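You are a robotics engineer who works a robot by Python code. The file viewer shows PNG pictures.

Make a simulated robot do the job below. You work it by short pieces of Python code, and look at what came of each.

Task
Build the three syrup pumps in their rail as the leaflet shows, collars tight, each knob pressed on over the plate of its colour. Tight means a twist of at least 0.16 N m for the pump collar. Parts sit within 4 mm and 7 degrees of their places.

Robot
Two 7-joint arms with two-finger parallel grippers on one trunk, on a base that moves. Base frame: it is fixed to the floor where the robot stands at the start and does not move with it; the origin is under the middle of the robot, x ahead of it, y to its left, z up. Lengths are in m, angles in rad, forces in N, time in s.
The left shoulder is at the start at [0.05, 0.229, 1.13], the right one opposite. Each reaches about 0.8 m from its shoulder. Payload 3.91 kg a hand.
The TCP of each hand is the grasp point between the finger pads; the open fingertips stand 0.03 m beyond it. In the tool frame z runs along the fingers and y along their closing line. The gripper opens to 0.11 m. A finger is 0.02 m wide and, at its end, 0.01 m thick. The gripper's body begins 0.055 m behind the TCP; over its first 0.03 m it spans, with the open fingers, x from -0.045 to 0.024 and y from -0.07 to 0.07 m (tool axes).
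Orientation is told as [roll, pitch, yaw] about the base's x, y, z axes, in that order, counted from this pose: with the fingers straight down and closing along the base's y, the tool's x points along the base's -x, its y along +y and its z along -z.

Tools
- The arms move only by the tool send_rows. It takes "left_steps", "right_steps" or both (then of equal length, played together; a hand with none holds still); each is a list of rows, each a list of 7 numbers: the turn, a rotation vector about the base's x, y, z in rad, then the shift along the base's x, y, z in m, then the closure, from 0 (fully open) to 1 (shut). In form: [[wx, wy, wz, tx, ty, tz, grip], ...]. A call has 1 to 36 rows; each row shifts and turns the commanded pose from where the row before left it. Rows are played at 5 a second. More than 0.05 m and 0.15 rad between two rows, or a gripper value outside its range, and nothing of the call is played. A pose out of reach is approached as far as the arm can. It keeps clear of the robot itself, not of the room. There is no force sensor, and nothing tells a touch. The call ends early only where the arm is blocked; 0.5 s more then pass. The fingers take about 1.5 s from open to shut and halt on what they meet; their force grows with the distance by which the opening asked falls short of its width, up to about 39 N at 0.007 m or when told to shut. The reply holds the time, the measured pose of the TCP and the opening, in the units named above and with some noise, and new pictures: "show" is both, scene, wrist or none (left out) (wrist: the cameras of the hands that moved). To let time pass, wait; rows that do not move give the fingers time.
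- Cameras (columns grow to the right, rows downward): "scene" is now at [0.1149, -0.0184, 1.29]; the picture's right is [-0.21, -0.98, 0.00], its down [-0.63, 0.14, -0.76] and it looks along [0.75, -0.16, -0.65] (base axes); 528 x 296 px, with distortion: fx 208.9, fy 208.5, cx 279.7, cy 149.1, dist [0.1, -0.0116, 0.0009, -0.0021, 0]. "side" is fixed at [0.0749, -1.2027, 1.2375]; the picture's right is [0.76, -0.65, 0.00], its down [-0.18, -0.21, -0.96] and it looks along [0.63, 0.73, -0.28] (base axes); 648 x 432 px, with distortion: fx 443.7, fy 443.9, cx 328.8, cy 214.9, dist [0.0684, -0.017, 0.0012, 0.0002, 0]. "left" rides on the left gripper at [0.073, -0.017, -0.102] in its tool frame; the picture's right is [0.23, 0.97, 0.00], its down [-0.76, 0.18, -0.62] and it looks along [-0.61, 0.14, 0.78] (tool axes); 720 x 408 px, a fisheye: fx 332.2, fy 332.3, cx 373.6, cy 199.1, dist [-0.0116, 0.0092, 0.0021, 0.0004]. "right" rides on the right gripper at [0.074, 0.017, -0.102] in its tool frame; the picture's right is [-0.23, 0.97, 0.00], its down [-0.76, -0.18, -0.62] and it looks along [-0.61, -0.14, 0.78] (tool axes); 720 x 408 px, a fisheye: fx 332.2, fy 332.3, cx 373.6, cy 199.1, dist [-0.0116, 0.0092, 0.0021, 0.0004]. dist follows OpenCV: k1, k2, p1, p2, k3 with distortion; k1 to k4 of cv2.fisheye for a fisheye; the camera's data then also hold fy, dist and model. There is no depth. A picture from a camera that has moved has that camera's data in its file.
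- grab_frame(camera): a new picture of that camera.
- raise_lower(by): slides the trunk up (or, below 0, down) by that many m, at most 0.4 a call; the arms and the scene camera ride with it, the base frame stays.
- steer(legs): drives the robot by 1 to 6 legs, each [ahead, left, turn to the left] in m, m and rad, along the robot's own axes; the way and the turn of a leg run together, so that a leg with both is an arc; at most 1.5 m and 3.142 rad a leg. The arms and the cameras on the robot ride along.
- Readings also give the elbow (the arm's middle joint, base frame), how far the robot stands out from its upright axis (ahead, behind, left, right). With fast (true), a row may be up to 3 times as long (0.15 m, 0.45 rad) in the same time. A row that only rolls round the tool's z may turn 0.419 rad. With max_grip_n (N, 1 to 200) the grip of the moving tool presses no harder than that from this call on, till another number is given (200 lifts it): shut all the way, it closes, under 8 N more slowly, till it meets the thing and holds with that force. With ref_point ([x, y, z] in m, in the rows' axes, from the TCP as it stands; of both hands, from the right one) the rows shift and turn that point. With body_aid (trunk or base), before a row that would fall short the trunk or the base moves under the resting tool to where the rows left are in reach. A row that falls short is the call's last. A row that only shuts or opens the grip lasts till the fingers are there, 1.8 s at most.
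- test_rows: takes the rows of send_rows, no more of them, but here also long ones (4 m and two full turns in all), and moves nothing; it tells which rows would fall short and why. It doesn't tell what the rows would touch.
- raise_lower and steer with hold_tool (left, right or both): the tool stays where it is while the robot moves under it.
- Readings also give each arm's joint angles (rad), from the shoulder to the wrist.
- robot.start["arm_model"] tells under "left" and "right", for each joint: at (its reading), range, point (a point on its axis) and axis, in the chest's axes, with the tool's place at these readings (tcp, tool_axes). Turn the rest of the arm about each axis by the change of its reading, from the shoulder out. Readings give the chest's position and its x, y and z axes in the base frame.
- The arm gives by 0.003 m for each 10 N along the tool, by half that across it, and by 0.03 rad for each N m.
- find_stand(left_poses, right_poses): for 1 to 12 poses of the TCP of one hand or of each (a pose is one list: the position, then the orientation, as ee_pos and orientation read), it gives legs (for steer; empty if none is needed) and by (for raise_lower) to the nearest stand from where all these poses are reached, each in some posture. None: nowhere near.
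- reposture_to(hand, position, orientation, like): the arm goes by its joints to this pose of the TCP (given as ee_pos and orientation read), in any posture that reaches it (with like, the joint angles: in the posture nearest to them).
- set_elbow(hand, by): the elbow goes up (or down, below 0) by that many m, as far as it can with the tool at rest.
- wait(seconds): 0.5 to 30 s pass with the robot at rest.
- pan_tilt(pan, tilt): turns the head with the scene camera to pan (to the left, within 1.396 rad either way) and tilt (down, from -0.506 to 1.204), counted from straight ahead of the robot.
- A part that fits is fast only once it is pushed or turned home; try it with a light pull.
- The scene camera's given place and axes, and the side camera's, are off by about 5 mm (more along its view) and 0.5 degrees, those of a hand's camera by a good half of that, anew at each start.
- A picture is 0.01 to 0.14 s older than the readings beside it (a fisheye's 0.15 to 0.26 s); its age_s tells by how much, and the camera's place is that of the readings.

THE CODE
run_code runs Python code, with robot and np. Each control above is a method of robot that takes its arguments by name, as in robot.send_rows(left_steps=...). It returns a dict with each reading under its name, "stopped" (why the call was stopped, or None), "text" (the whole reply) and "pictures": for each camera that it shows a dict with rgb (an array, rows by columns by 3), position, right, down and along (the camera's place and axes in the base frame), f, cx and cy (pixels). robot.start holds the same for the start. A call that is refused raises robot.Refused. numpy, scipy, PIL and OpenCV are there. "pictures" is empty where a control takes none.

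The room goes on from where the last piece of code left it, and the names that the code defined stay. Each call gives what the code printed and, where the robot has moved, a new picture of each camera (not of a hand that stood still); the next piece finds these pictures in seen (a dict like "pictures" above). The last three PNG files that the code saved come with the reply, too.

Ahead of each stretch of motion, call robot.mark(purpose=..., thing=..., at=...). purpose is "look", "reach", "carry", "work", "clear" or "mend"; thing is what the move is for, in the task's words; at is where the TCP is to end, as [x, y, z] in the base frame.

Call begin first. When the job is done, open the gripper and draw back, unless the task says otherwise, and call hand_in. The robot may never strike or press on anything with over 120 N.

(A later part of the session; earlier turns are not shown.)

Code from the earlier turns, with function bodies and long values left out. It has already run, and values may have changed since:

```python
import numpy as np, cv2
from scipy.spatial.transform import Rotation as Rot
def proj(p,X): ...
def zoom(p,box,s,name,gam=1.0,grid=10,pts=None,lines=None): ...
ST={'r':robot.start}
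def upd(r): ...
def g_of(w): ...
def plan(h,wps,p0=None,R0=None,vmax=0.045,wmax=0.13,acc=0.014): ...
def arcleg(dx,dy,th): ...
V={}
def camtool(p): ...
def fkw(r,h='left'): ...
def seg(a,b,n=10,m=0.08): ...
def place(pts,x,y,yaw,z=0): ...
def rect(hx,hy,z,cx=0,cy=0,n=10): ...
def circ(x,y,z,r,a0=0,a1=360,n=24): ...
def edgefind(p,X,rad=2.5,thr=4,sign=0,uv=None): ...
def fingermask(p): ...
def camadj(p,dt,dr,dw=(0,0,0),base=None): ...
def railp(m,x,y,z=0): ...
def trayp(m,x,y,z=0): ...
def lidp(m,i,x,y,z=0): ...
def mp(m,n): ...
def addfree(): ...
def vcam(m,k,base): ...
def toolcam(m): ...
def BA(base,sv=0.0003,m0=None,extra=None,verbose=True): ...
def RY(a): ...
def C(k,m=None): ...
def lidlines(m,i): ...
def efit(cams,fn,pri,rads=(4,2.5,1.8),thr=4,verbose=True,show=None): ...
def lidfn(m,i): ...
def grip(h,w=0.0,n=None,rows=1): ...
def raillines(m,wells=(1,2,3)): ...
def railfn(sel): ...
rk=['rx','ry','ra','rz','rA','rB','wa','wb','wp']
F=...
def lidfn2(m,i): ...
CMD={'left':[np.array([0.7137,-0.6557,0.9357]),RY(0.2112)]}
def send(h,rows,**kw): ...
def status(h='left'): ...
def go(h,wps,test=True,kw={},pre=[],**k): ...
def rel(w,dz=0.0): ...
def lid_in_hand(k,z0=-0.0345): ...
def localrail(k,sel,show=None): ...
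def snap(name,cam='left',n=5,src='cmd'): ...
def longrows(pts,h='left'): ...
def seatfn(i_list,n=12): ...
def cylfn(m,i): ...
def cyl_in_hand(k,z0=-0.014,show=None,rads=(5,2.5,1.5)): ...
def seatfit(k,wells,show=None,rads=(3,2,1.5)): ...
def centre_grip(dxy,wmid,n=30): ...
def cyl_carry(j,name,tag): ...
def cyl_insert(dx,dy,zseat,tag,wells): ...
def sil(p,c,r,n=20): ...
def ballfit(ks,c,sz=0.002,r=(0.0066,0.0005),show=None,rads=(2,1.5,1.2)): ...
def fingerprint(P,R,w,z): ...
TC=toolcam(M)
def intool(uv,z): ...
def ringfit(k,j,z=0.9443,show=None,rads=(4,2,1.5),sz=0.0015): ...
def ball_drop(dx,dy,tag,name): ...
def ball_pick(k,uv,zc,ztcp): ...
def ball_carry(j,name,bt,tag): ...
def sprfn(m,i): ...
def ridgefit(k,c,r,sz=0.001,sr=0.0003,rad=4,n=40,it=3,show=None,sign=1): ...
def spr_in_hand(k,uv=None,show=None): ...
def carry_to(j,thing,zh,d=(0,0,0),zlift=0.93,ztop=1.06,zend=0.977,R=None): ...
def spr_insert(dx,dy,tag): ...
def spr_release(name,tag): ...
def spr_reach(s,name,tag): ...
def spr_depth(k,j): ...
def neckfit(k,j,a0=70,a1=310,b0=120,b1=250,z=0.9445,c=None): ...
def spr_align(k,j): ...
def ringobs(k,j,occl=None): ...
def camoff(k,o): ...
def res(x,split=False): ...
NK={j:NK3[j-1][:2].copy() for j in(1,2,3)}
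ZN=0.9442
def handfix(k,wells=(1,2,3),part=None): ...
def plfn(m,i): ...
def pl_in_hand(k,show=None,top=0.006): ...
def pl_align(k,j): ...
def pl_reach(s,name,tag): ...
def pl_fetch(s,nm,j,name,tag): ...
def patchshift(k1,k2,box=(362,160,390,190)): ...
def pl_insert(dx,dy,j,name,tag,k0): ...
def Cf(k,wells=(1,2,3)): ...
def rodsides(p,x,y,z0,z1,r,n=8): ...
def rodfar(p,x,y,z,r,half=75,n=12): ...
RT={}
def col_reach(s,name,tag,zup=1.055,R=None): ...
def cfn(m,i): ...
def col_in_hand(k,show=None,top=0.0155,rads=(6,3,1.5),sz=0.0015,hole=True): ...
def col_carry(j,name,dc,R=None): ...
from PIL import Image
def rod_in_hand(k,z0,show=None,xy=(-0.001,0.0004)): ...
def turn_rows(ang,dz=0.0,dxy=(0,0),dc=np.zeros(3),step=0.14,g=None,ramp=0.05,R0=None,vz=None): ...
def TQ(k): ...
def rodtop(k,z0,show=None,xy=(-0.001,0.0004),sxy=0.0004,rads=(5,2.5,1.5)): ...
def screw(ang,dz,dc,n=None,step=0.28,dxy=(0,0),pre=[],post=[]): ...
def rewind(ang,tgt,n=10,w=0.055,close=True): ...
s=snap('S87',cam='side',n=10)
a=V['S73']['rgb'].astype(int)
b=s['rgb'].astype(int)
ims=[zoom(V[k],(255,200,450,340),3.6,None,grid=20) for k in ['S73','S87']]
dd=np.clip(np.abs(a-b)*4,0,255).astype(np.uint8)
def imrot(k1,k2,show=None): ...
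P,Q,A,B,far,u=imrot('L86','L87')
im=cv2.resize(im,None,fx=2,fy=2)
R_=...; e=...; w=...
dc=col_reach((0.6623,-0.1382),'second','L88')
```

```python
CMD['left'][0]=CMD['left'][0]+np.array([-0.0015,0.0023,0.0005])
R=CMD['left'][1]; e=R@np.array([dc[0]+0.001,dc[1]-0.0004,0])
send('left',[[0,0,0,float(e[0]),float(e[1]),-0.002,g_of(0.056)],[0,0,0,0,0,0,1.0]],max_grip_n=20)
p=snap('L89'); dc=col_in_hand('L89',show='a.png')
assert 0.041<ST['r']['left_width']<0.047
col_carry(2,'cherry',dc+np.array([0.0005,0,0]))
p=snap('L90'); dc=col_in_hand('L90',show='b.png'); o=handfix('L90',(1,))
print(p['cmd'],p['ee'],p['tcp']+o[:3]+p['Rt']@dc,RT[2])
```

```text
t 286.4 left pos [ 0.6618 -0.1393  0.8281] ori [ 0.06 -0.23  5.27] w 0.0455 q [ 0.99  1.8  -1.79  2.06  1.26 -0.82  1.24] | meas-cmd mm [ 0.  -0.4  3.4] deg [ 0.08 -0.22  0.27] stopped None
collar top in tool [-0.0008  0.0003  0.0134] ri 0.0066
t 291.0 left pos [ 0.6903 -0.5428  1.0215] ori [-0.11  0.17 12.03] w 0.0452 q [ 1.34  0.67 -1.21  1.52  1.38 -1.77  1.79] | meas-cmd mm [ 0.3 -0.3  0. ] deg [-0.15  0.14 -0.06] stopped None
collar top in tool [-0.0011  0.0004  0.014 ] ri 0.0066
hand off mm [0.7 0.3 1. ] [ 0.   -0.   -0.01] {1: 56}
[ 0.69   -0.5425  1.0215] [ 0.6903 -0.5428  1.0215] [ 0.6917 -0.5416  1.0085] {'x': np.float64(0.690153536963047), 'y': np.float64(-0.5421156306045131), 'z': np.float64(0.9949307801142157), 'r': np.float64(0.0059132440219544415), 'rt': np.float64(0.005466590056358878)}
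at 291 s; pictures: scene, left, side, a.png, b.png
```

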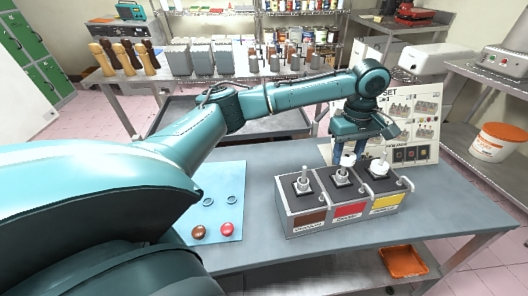

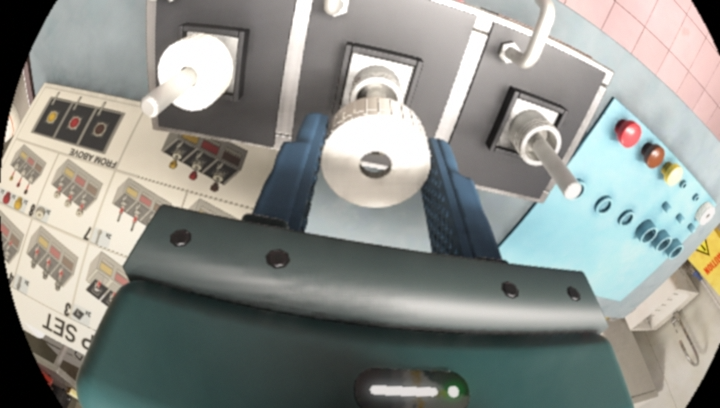

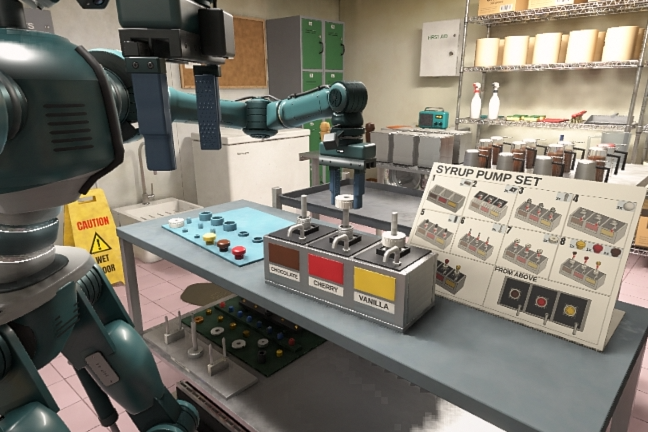

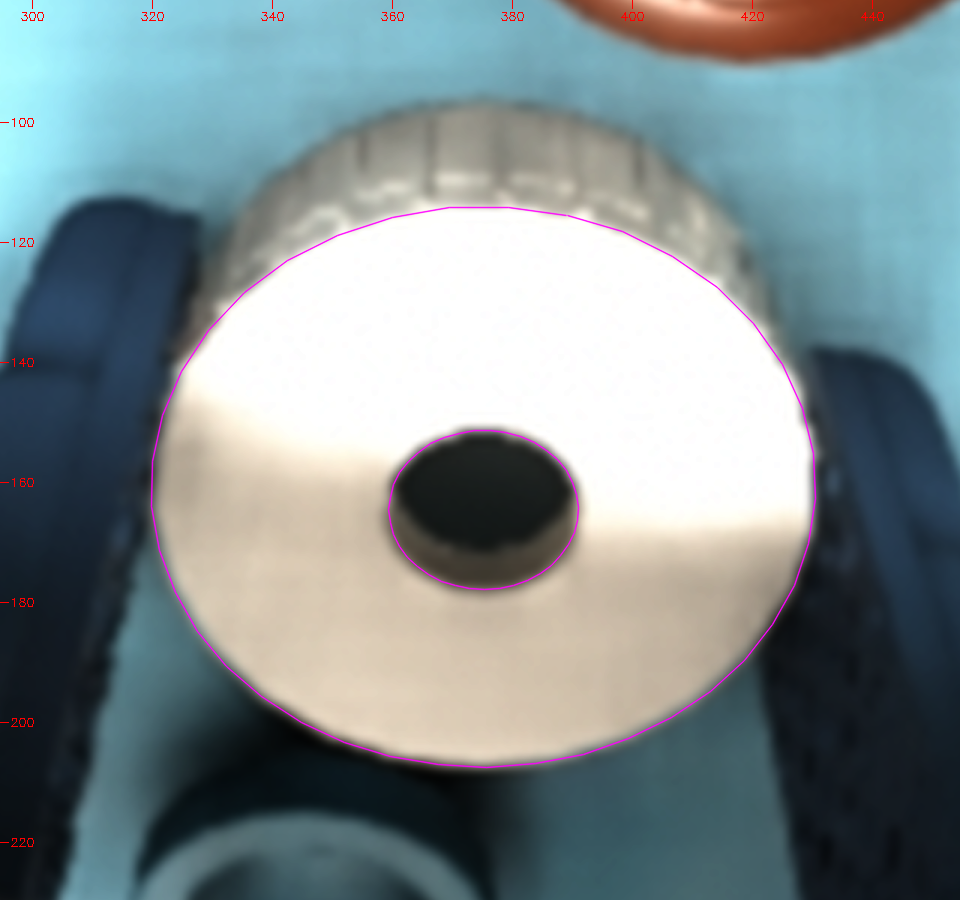

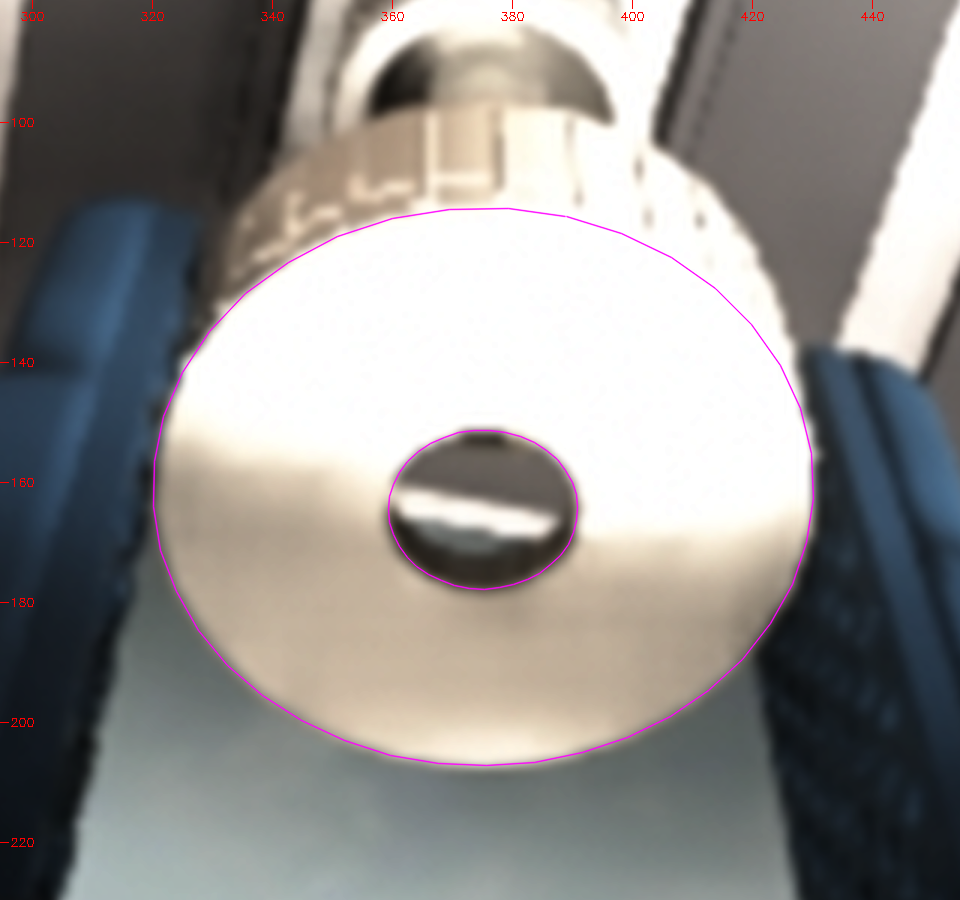

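```python
k='L90'
f=seatfit(k,(1,2)); print({q:round(F[q],4) for q in rk[:4]})
c=camoff(k,o)
g=efit([c],lambda m,i:[circ(m['x'],m['y'],m['z'],0.02315,n=48)],dict(x=(0.7149,.003),y=(-0.6549,.003),z=(0.9495,0.002)),rads=(6,3,1.5),thr=8,show='a.png')
def rodfit(c,x,y,z=0.9953,show=None):
    return efit([c],lambda m,i:[rodfar(c,m['x'],m['y'],m['z']-0.001,0.0058)]+rodsides(c,m['x'],m['y'],m['z']-0.003,m['z']-0.02,0.006),dict(x=(x,.003),y=(y,.003),z=(z,0.0007)),rads=(5,3,1.5),thr=8,show=show)
rodfit(c,0.7149,-0.6549,show='b.png'); rodfit(c,0.6654,-0.4296)
# near neck ring of well 2
g=efit([c],lambda m,i:[circ(m['x'],m['y'],ZN,0.016,120,260,20),circ(m['x'],m['y'],ZN,0.0121,120,260,20)],dict(x=(NK[2][0],.002),y=(NK[2][1],.002)),rads=(3,2,1.5),thr=8,show='c.png')
```

```text
rx=0.6882(0.1) ry=-0.5421(0.1) ra=0.2094(1.2) rz=0.9047(0.2) | n 61 med 0.18
{'rx': np.float64(0.6887), 'ry': np.float64(-0.5426), 'ra': np.float64(0.2109), 'rz': np.float64(0.9067)}
x=0.7129(0.4) y=-0.6542(0.4) z=0.9502(0.6) | n 27 med 0.11
x=0.7130(0.5) y=-0.6535(0.4) z=0.9949(0.6) | n 26 med 0.25
x=0.6657(0.2) y=-0.4296(0.8) z=0.9947(0.6) | n 23 med 0.53
x=0.6892(0.1) y=-0.5419(0.1) | n 29 med 0.15
at 291 s; pictures: a.png, b.png, c.png
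```

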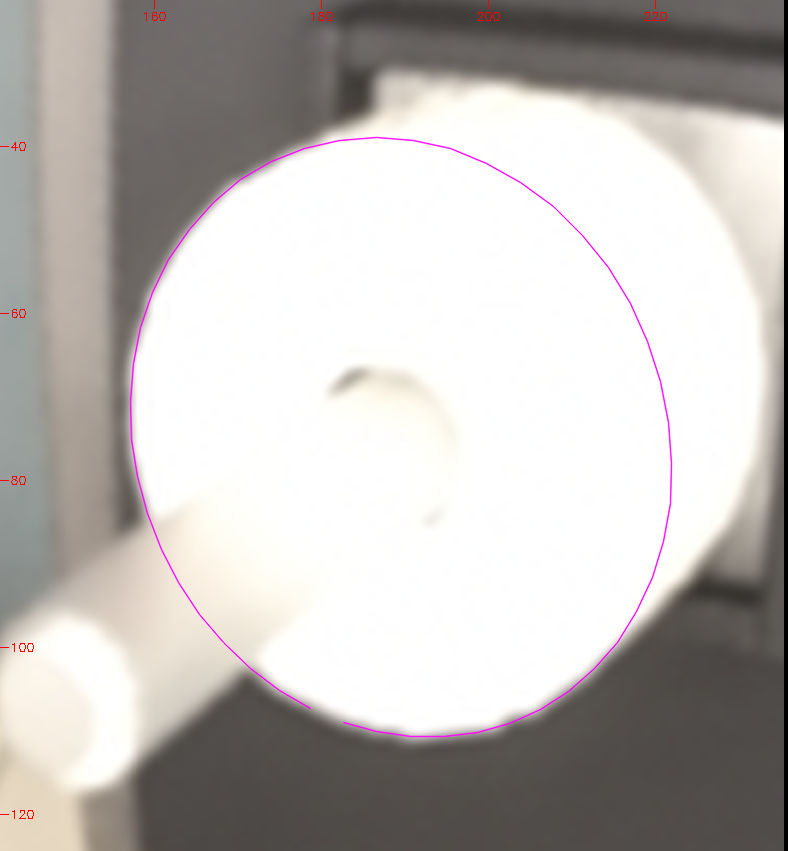

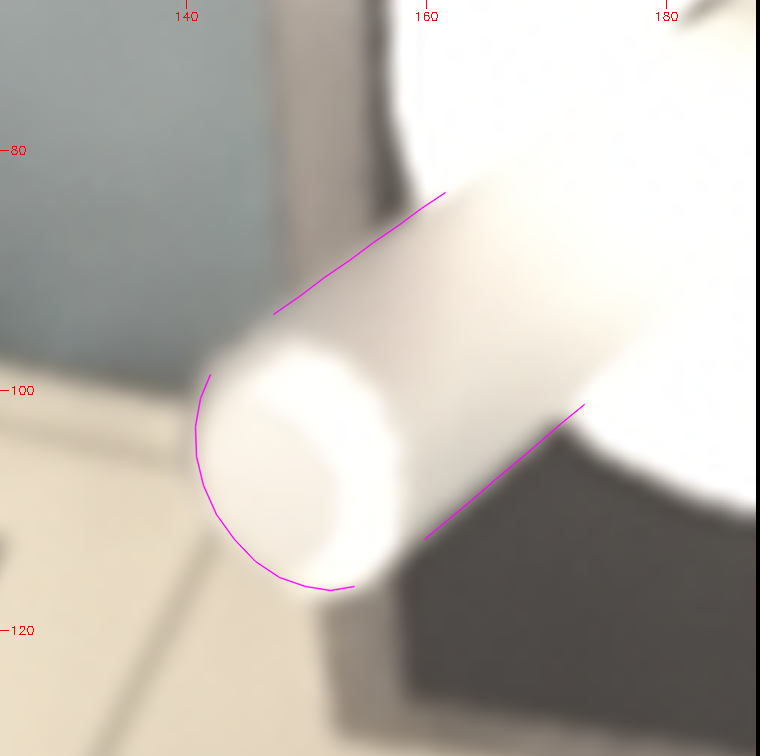

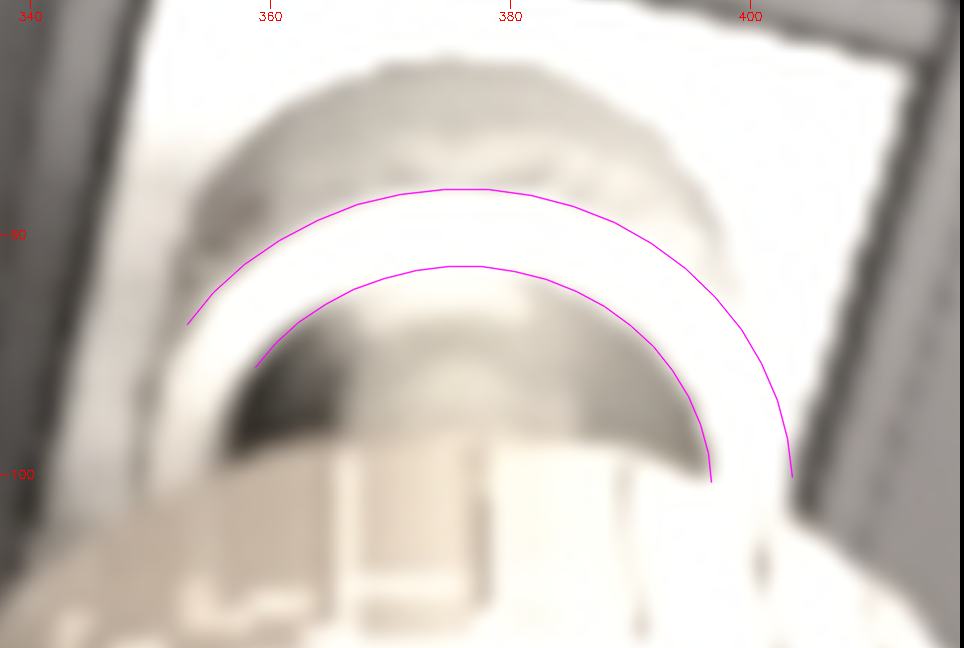

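```python
p0=CMD['left'][0].copy()
go('left',[dict(p=[p0[0]-0.0016,p0[1]-0.0001,1.016],v=0.004,b=0),dict(p=[p0[0]-0.0016,p0[1]-0.0001,1.003],v=0.003)],acc=0.003)
p=snap('L91'); d=col_in_hand('L91',hole=False); print(p['ee'],p['cmd']); o=handfix('L91',(1,)); print(p['tcp']+o[:3]+p['Rt']@d)
zoom(p,(295,40,455,230),5,'b.png',gam=1.6,grid=20)
```

```text
t 292.6 left pos [ 0.6882 -0.5418  1.0037] ori [-0.11  0.17 12.15] w 0.0452 q [ 1.3   0.68 -1.22  1.53  1.35 -1.74  1.8 ] | meas-cmd mm [-0.2  0.8  0.7] deg [-0.15  0.14  0.06] stopped None
collar top in tool [-0.0008  0.0005  0.0137] ri 0.0064
[ 0.6882 -0.5418  1.0037] [ 0.6884 -0.5426  1.003 ]
hand off mm [ 0.2  0.7 -1.1] [-0. -0. -0.] {1: 57}
[ 0.6891 -0.5411  0.9884]
at 293 s; pictures: scene, left, side, b.png
```

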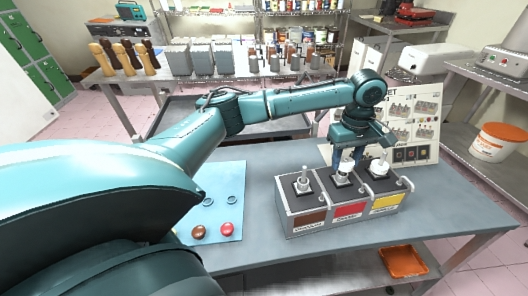

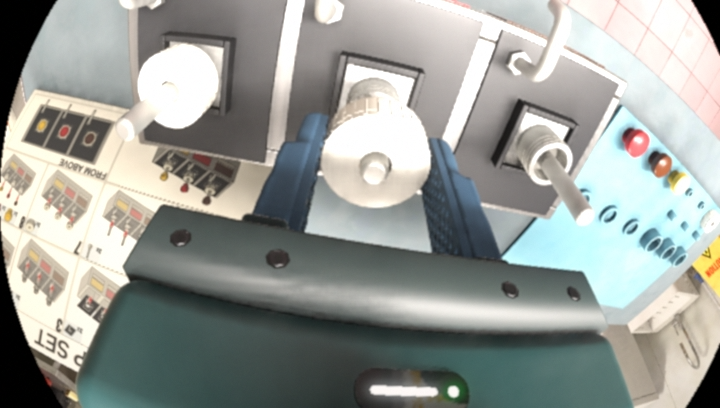

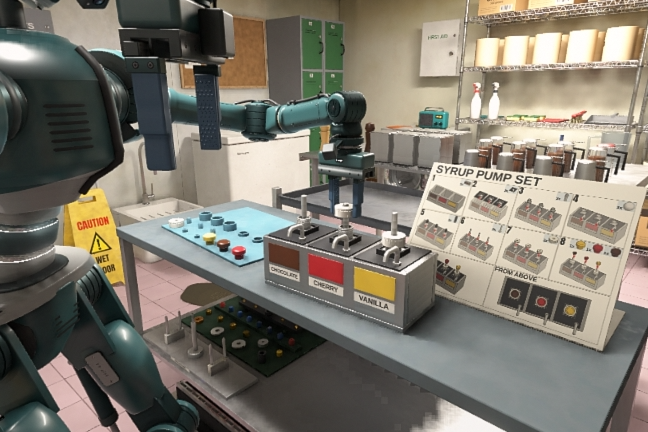

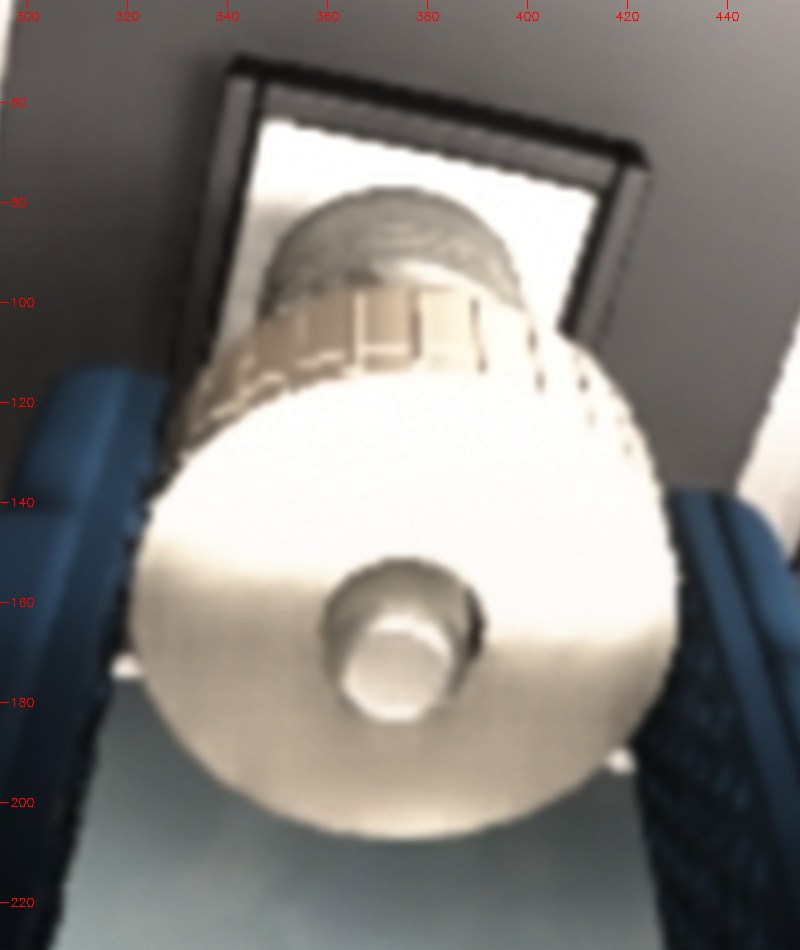

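```python
dc=np.array([-0.0005,0.0004,0.0137])
r1=turn_rows(0.98,dz=0.979-CMD['left'][0][2],dxy=(0.0002,-0.0009),dc=dc)
r2=[[0,0,0,0,0,-0.003,1.0]]*2+[[0,0,0,0,0,-0.002,1.0]]*2
print(robot.test_rows(left_steps=r1+r2)['text'])
send('left',r1+r2)
p=snap('L92'); d=col_in_hand('L92',hole=False); g=rodtop('L92',-0.0232,xy=d[:2],show='a.png'); print('rod above collar',d[2]-g['z'])
s=snap('S92',cam='side',n=8)
assert 0.0355<d[2]-g['z']<0.040
robot.mark(purpose='work',thing='pump collar on the cherry cylinder: screw it tight',at=[0.689,-0.5425,0.965])
screw(-5.62,-0.0013,dc,n=10,step=0.3)
p=snap('L93'); d=col_in_hand('L93',hole=False); g=rodtop('L93',-0.0265,xy=d[:2],show='b.png'); print('rod above collar',d[2]-g['z'])
s=snap('S93',cam='side',n=8)
Image.fromarray(np.hstack([zoom(V[k],(318,192,378,257),8,None,grid=10) for k in ['S92','S93']])).save('c.png')
```

```text
every row is in reach
t 295.6 left pos [ 0.6876 -0.5461  0.9747] ori [-0.23 -0.23 68.07] w 0.0459 q [ 1.21  0.65 -1.17  1.51  1.27 -1.72  2.75] | meas-cmd mm [-1.6 -2.5  5.7] deg [ 0.13 -0.3  -0.17] stopped None
collar top in tool [0.0013 0.0002 0.0102] ri 0.0064
L92 rod top in tool [ 0.001   0.0002 -0.0223] px [376.65 219.46] -> TCP z 0.9732
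rod above collar 0.03253969577941355
Traceback (most recent call last):
  File "code100", line 8, in <module>
    assert 0.0355<d[2]-g['z']<0.040
           ^^^^^^^^^^^^^^^^^^^^^^^^
AssertionError
at 296 s; pictures: scene, left, side, a.png
```

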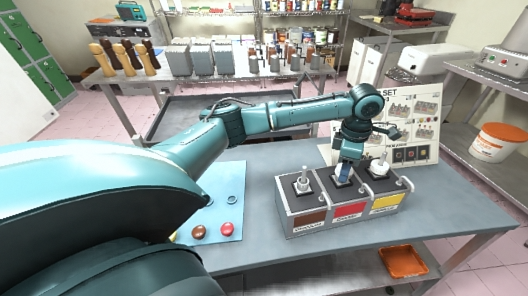

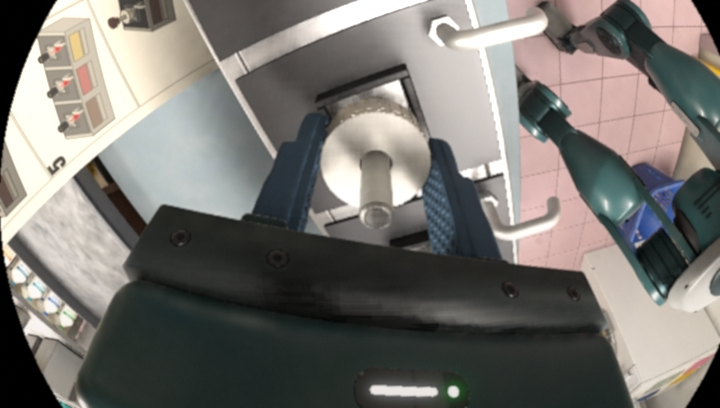

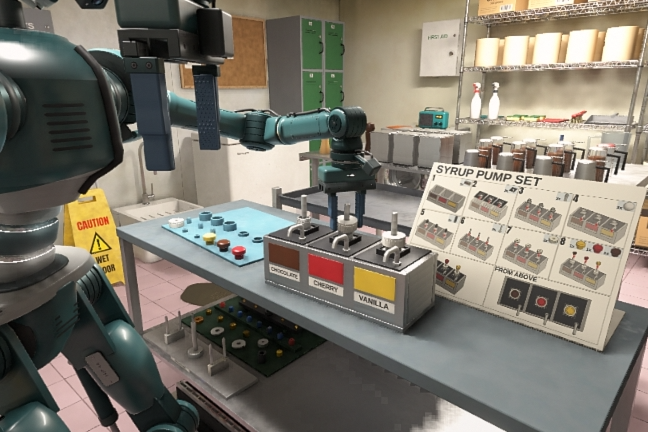

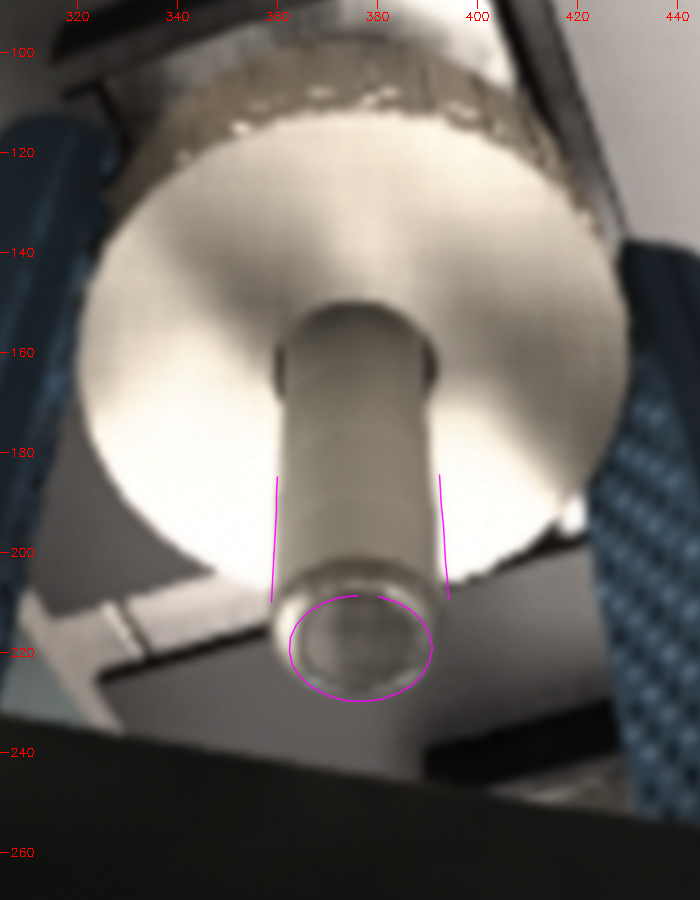

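```python
Image.fromarray(np.hstack([zoom(V[k],(318,192,378,257),11,None,grid=10) for k in ['S87','S92']])).save('a.png')
sc=snap('C92',cam='scene',n=8); zoom(sc,(315,145,370,200),14,'b.png')
def col_tilt(k,show=None,top=0.0135):
    q=TQ(k)
    def ring(m,r,dz,a0=0,a1=360,n=48):
        Rm=Rot.from_rotvec([m['ax'],m['ay'],0]).as_matrix(); return circ(0,0,dz,r,a0,a1,n)@Rm.T+[m['x'],m['y'],m['z']]
    fn=lambda m,i:[ring(m,0.02315,0),ring(m,0.0229,m['h'],-60,40,20)]
    g=efit([q],fn,dict(x=(0,.003),y=(0,.003),z=(top,.003),ax=(0,.02),ay=(0,.08),h=(0.018,0.0005)),rads=(6,3,1.5),thr=6)
    if show: zoom(q,(305,80,445,240),5,show,gam=1.0,grid=20,lines=[proj(q,c) for c in fn(g,0)])
    return g
for k in ['L76','L91','L92']: g=col_tilt(k,show='c.png')
print(V['L92']['cmd'],V['L92']['ee'])
f=seatfit('L92',(1,2,3))
```

```text
x=-0.0004(0.3) y=0.0004(0.1) z=0.0121(0.5) ax=0.0123(8.4) ay=0.0271(7.9) h=0.0185(0.4) | n 34 med 0.21
x=0.0000(0.2) y=0.0006(0.1) z=0.0127(0.4) ax=0.0150(10.5) ay=0.0002(8.7) h=0.0182(0.4) | n 38 med 0.22
x=0.0001(0.2) y=0.0004(0.1) z=0.0122(0.3) ax=0.0115(7.8) ay=-0.0633(7.5) h=0.0183(0.4) | n 35 med 0.18
[ 0.6892 -0.5436  0.969 ] [ 0.6876 -0.5461  0.9747]
rx=0.6882(0.1) ry=-0.5419(0.1) ra=0.2074(2.0) rz=0.9075(0.3) | n 30 med 0.24
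at 296 s; pictures: a.png, b.png, c.png
```

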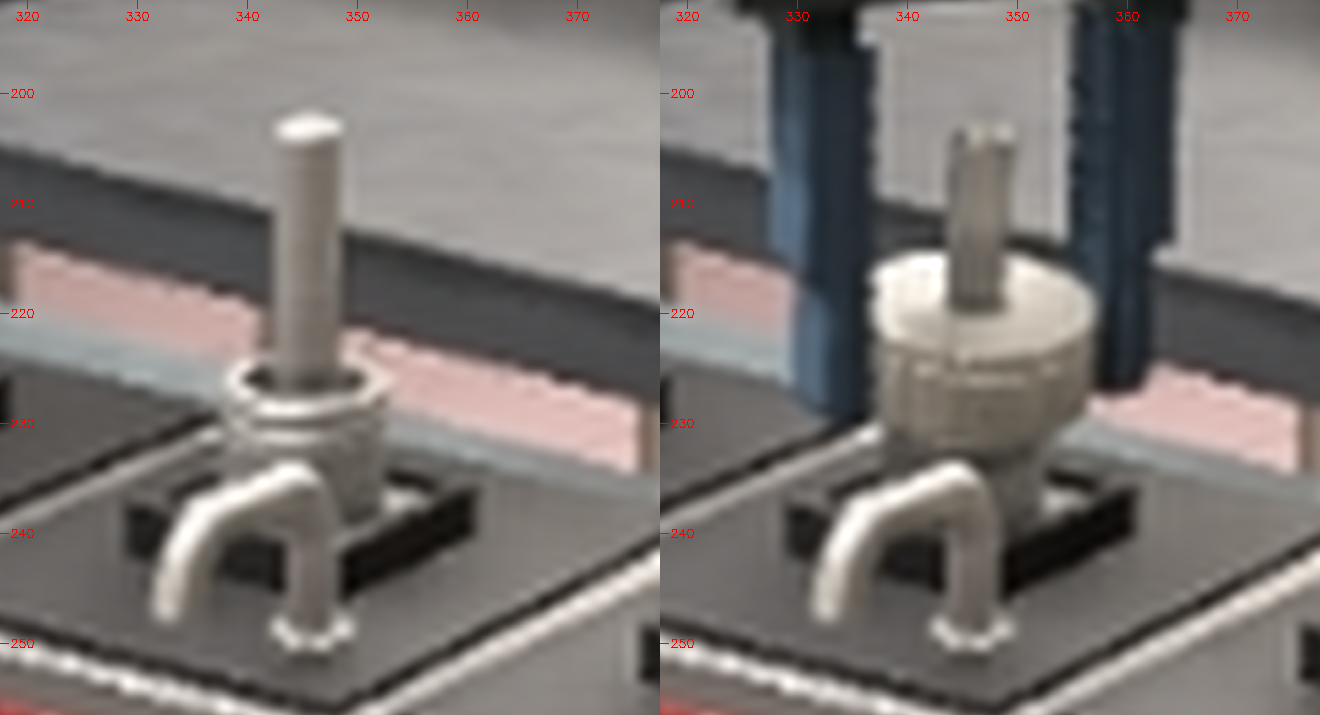

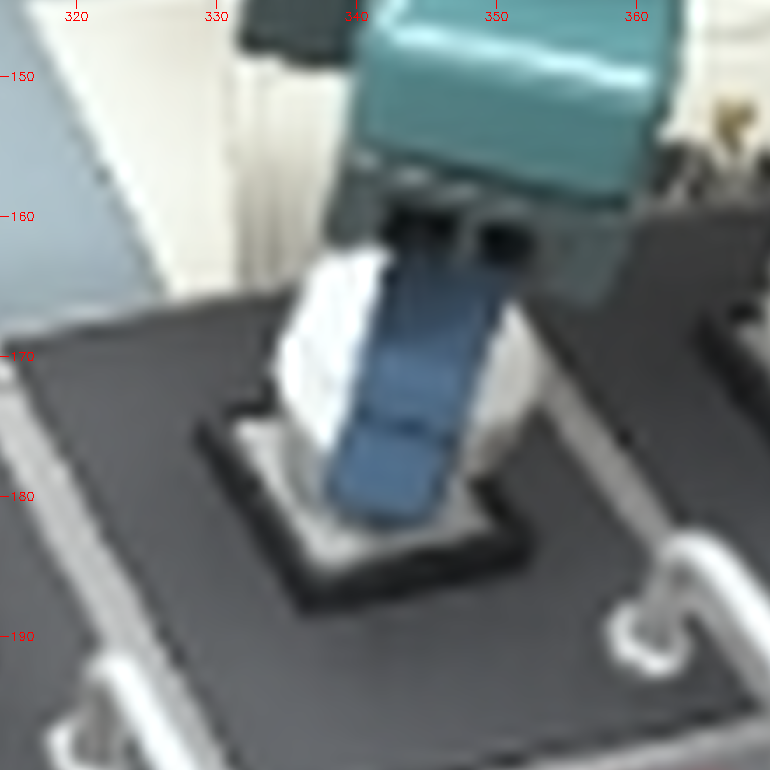

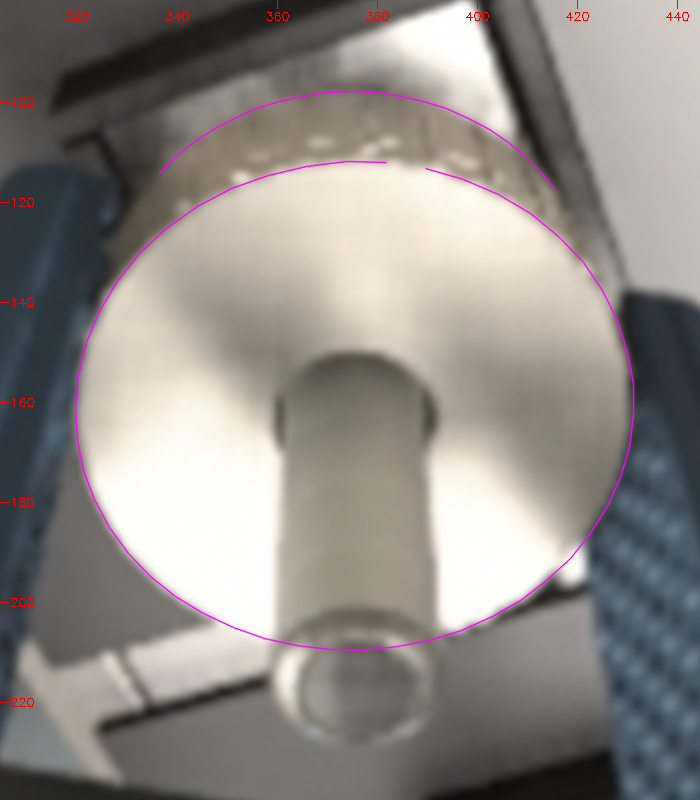

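```python
print(F)
def seatfit2(k,wells,z0=0.0,show=None,rads=(5,3,1.5)):
    f=efit([C(k)],seatfn(wells),dict(rx=(F['rx'],.003),ry=(F['ry'],.003),ra=(F['ra'],.006),rz=(F['rz']-z0,.003)),rads=rads,show=show,verbose=False)
    t=V[k]['tcp']; da=F['ra']-f['ra']; Rz_=Rot.from_rotvec([0,0,da]).as_matrix()
    true=Rz_@(t-np.array([f['rx'],f['ry'],f['rz']]))+np.array([F['rx'],F['ry'],F['rz']])
    print(k,'true TCP',np.round(true,4),'dyaw %.2f'%np.degrees(da),'cmd',V[k]['cmd'],'ee',V[k]['ee']); return true
seatfit2('L90',(1,2)); seatfit2('L91',(1,2)); seatfit2('L92',(2,),z0=0.005,show='a.png'); seatfit2('L76',(3,),z0=0.003,show='b.png'); seatfit2('L75',(3,),z0=0.002)
```

```text
{'rx': np.float64(0.688656666929369), 'ry': np.float64(-0.542591404552594), 'ra': np.float64(0.21090463373095117), 'rz': np.float64(0.9067003885497267), 'rA': np.float64(0.1778986597485072), 'rB': np.float64(0.07044528173286846), 'wa': np.float64(0.045458037518638694), 'wb': np.float64(0.053992098233920295), 'wp': np.float64(0.1157854169812023)}
L90 true TCP [ 0.6905 -0.543   1.0237] dyaw 0.09 cmd [ 0.69   -0.5425  1.0215] ee [ 0.6903 -0.5428  1.0215]
L91 true TCP [ 0.6883 -0.5421  1.0026] dyaw 0.02 cmd [ 0.6884 -0.5426  1.003 ] ee [ 0.6882 -0.5418  1.0037]
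L92 true TCP [ 0.6893 -0.5454  0.9735] dyaw 0.23 cmd [ 0.6892 -0.5436  0.969 ] ee [ 0.6876 -0.5461  0.9747]
L76 true TCP [ 0.7139 -0.6569  0.9705] dyaw -0.02 cmd [ 0.7154 -0.6566  0.968 ] ee [ 0.7151 -0.6568  0.9732]
L75 true TCP [ 0.7142 -0.657   0.9714] dyaw 0.03 cmd [ 0.7154 -0.6566  0.971 ] ee [ 0.7152 -0.6568  0.9732]
at 296 s; pictures: a.png, b.png
```

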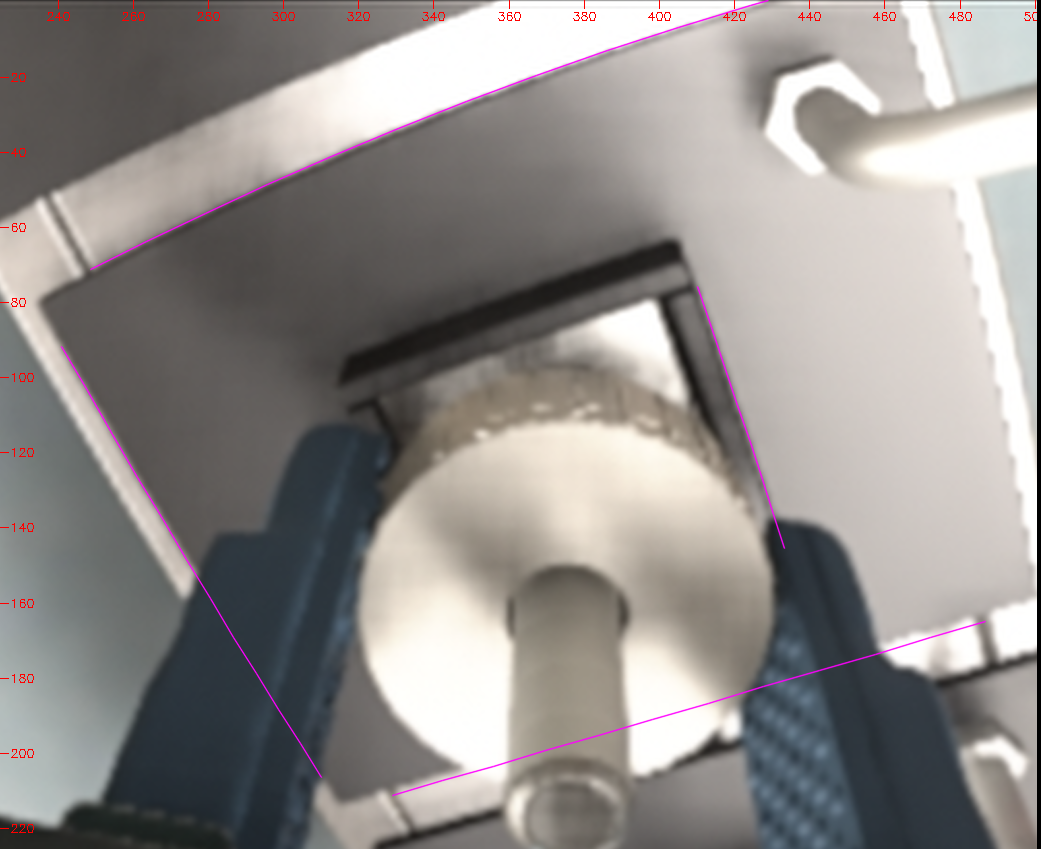

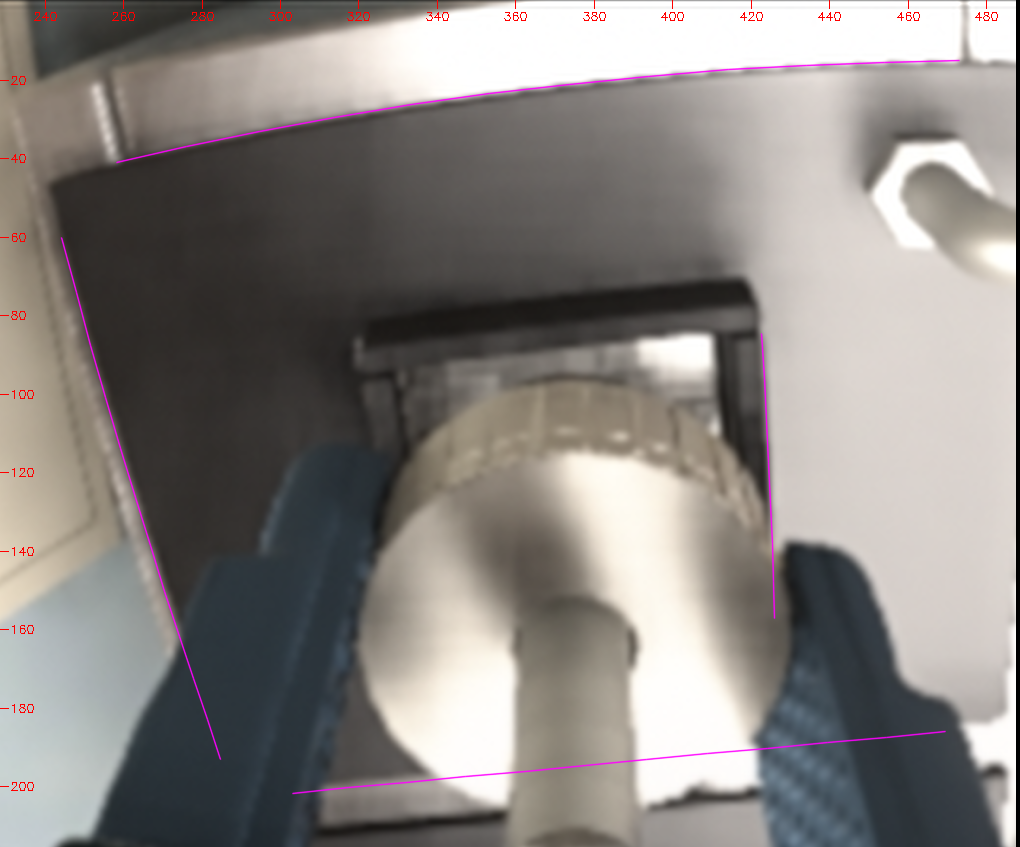

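```python
robot.mark(purpose='mend',thing='pump collar caught on the rim of the cherry neck',at=[0.6897,-0.542,0.972])
send('left',[[0,0,0,0,0,0.004,1.0],[0,0,0,0.0002,0.0008,0.0035,1.0],[0,0,0,0.0003,0.001,0.0005,1.0]])
p=snap('L93'); g=col_tilt('L93',show='a.png'); t=seatfit2('L93',(2,),z0=0.0)
Rt=p['Rt']; bot=np.array([g['x']+0.018*g['ay'],g['y']-0.018*g['ax']*0,0]); print('collar bottom centre',t+Rt@bot, p['ee']+Rt@bot, NK[2])
s=snap('S93',cam='side',n=8)
Image.fromarray(np.hstack([zoom(V[k],(318,192,378,257),11,None,grid=10) for k in ['S92','S93']])).save('b.png')
```

```text
t 296.7 left pos [ 0.6881 -0.5413  0.9784] ori [ 0.   -0.17 68.53] w 0.0455 q [ 1.21  0.66 -1.17  1.52  1.28 -1.73  2.76] | meas-cmd mm [-1.6  0.5  1.4] deg [ 0.16 -0.06  0.29] stopped None
x=0.0008(0.2) y=0.0004(0.1) z=0.0114(0.4) ax=0.0033(8.3) ay=-0.0998(7.9) h=0.0183(0.5) | n 36 med 0.22
L93 true TCP [ 0.6899 -0.5437  0.9747] dyaw -0.19 cmd [ 0.6897 -0.5418  0.977 ] ee [ 0.6881 -0.5413  0.9784]
collar bottom centre [ 0.6899 -0.5426  0.9747] [ 0.6881 -0.5402  0.9784] [ 0.6898 -0.5426]
at 297 s; pictures: scene, left, side, a.png, b.png
```

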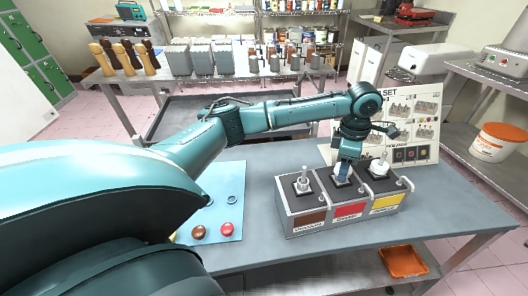

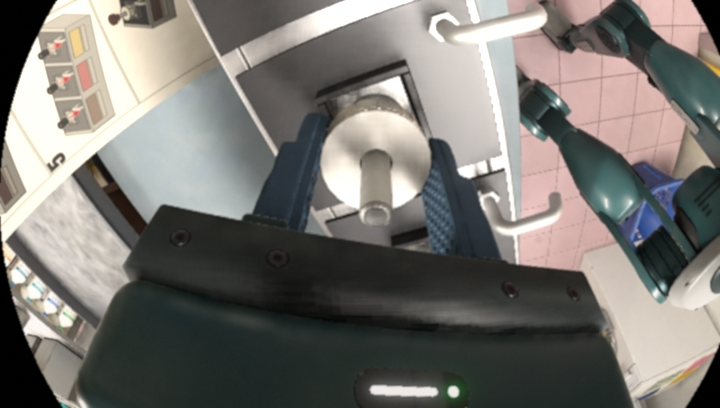

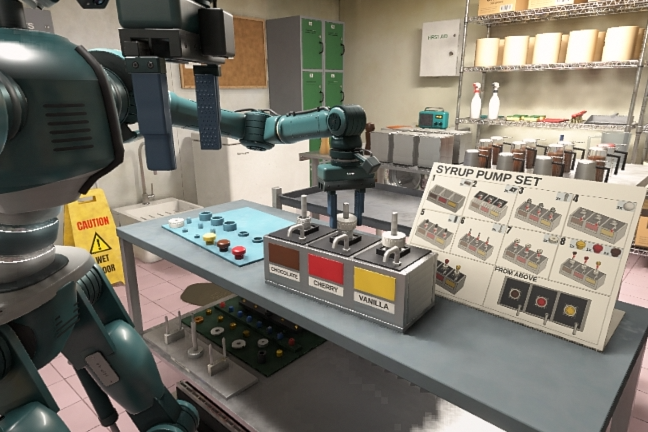

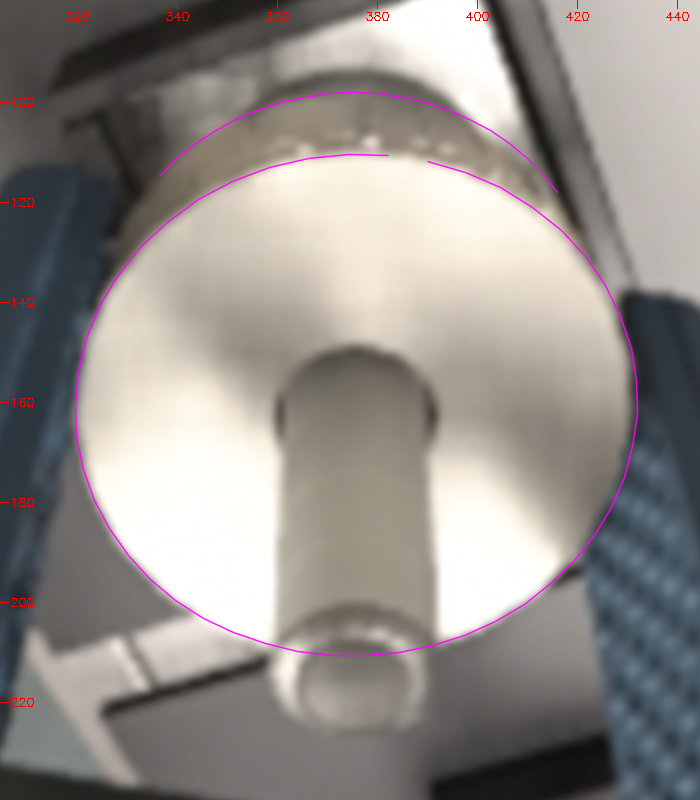

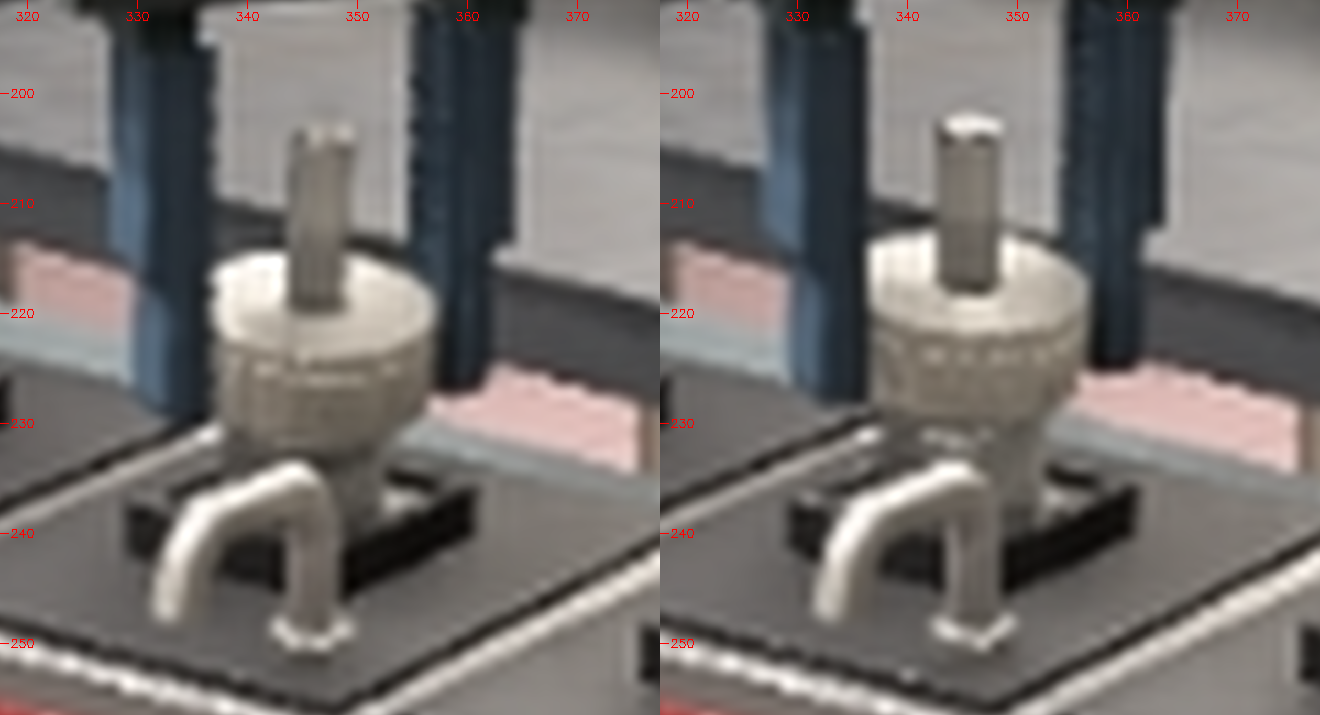

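```python
send('left',[[0,0,0,0.0002,0.0006,-0.002,1.0],[0,0,0,0,0,-0.002,1.0],[0,0,0,0,0,-0.002,1.0],[0,0,0,0,0,-0.0015,1.0]],max_grip_n=10)
p=snap('L94'); g=col_tilt('L94'); gr=rodtop('L94',-0.0232,xy=(g['x'],g['y']),show='a.png')
s=snap('S94',cam='side',n=8)
Image.fromarray(np.hstack([zoom(V[k],(318,192,378,257),8,None,grid=10) for k in ['S92','S93','S94']])).save('b.png')
```

```text
t 298.1 left pos [ 0.6889 -0.5407  0.9718] ori [-0.11 -0.06 68.53] w 0.0453 q [ 1.2   0.66 -1.17  1.52  1.27 -1.72  2.76] | meas-cmd mm [-1.   0.5  2.3] deg [ 0.01 -0.13  0.29] stopped None
x=-0.0005(0.2) y=0.0003(0.1) z=0.0114(0.4) ax=0.0063(8.5) ay=0.0180(7.9) h=0.0185(0.4) | n 32 med 0.26
L94 rod top in tool [-0.0008  0.0006 -0.0251] px [376.52 229.43] -> TCP z 0.9704
at 298 s; pictures: scene, left, side, a.png, b.png
```

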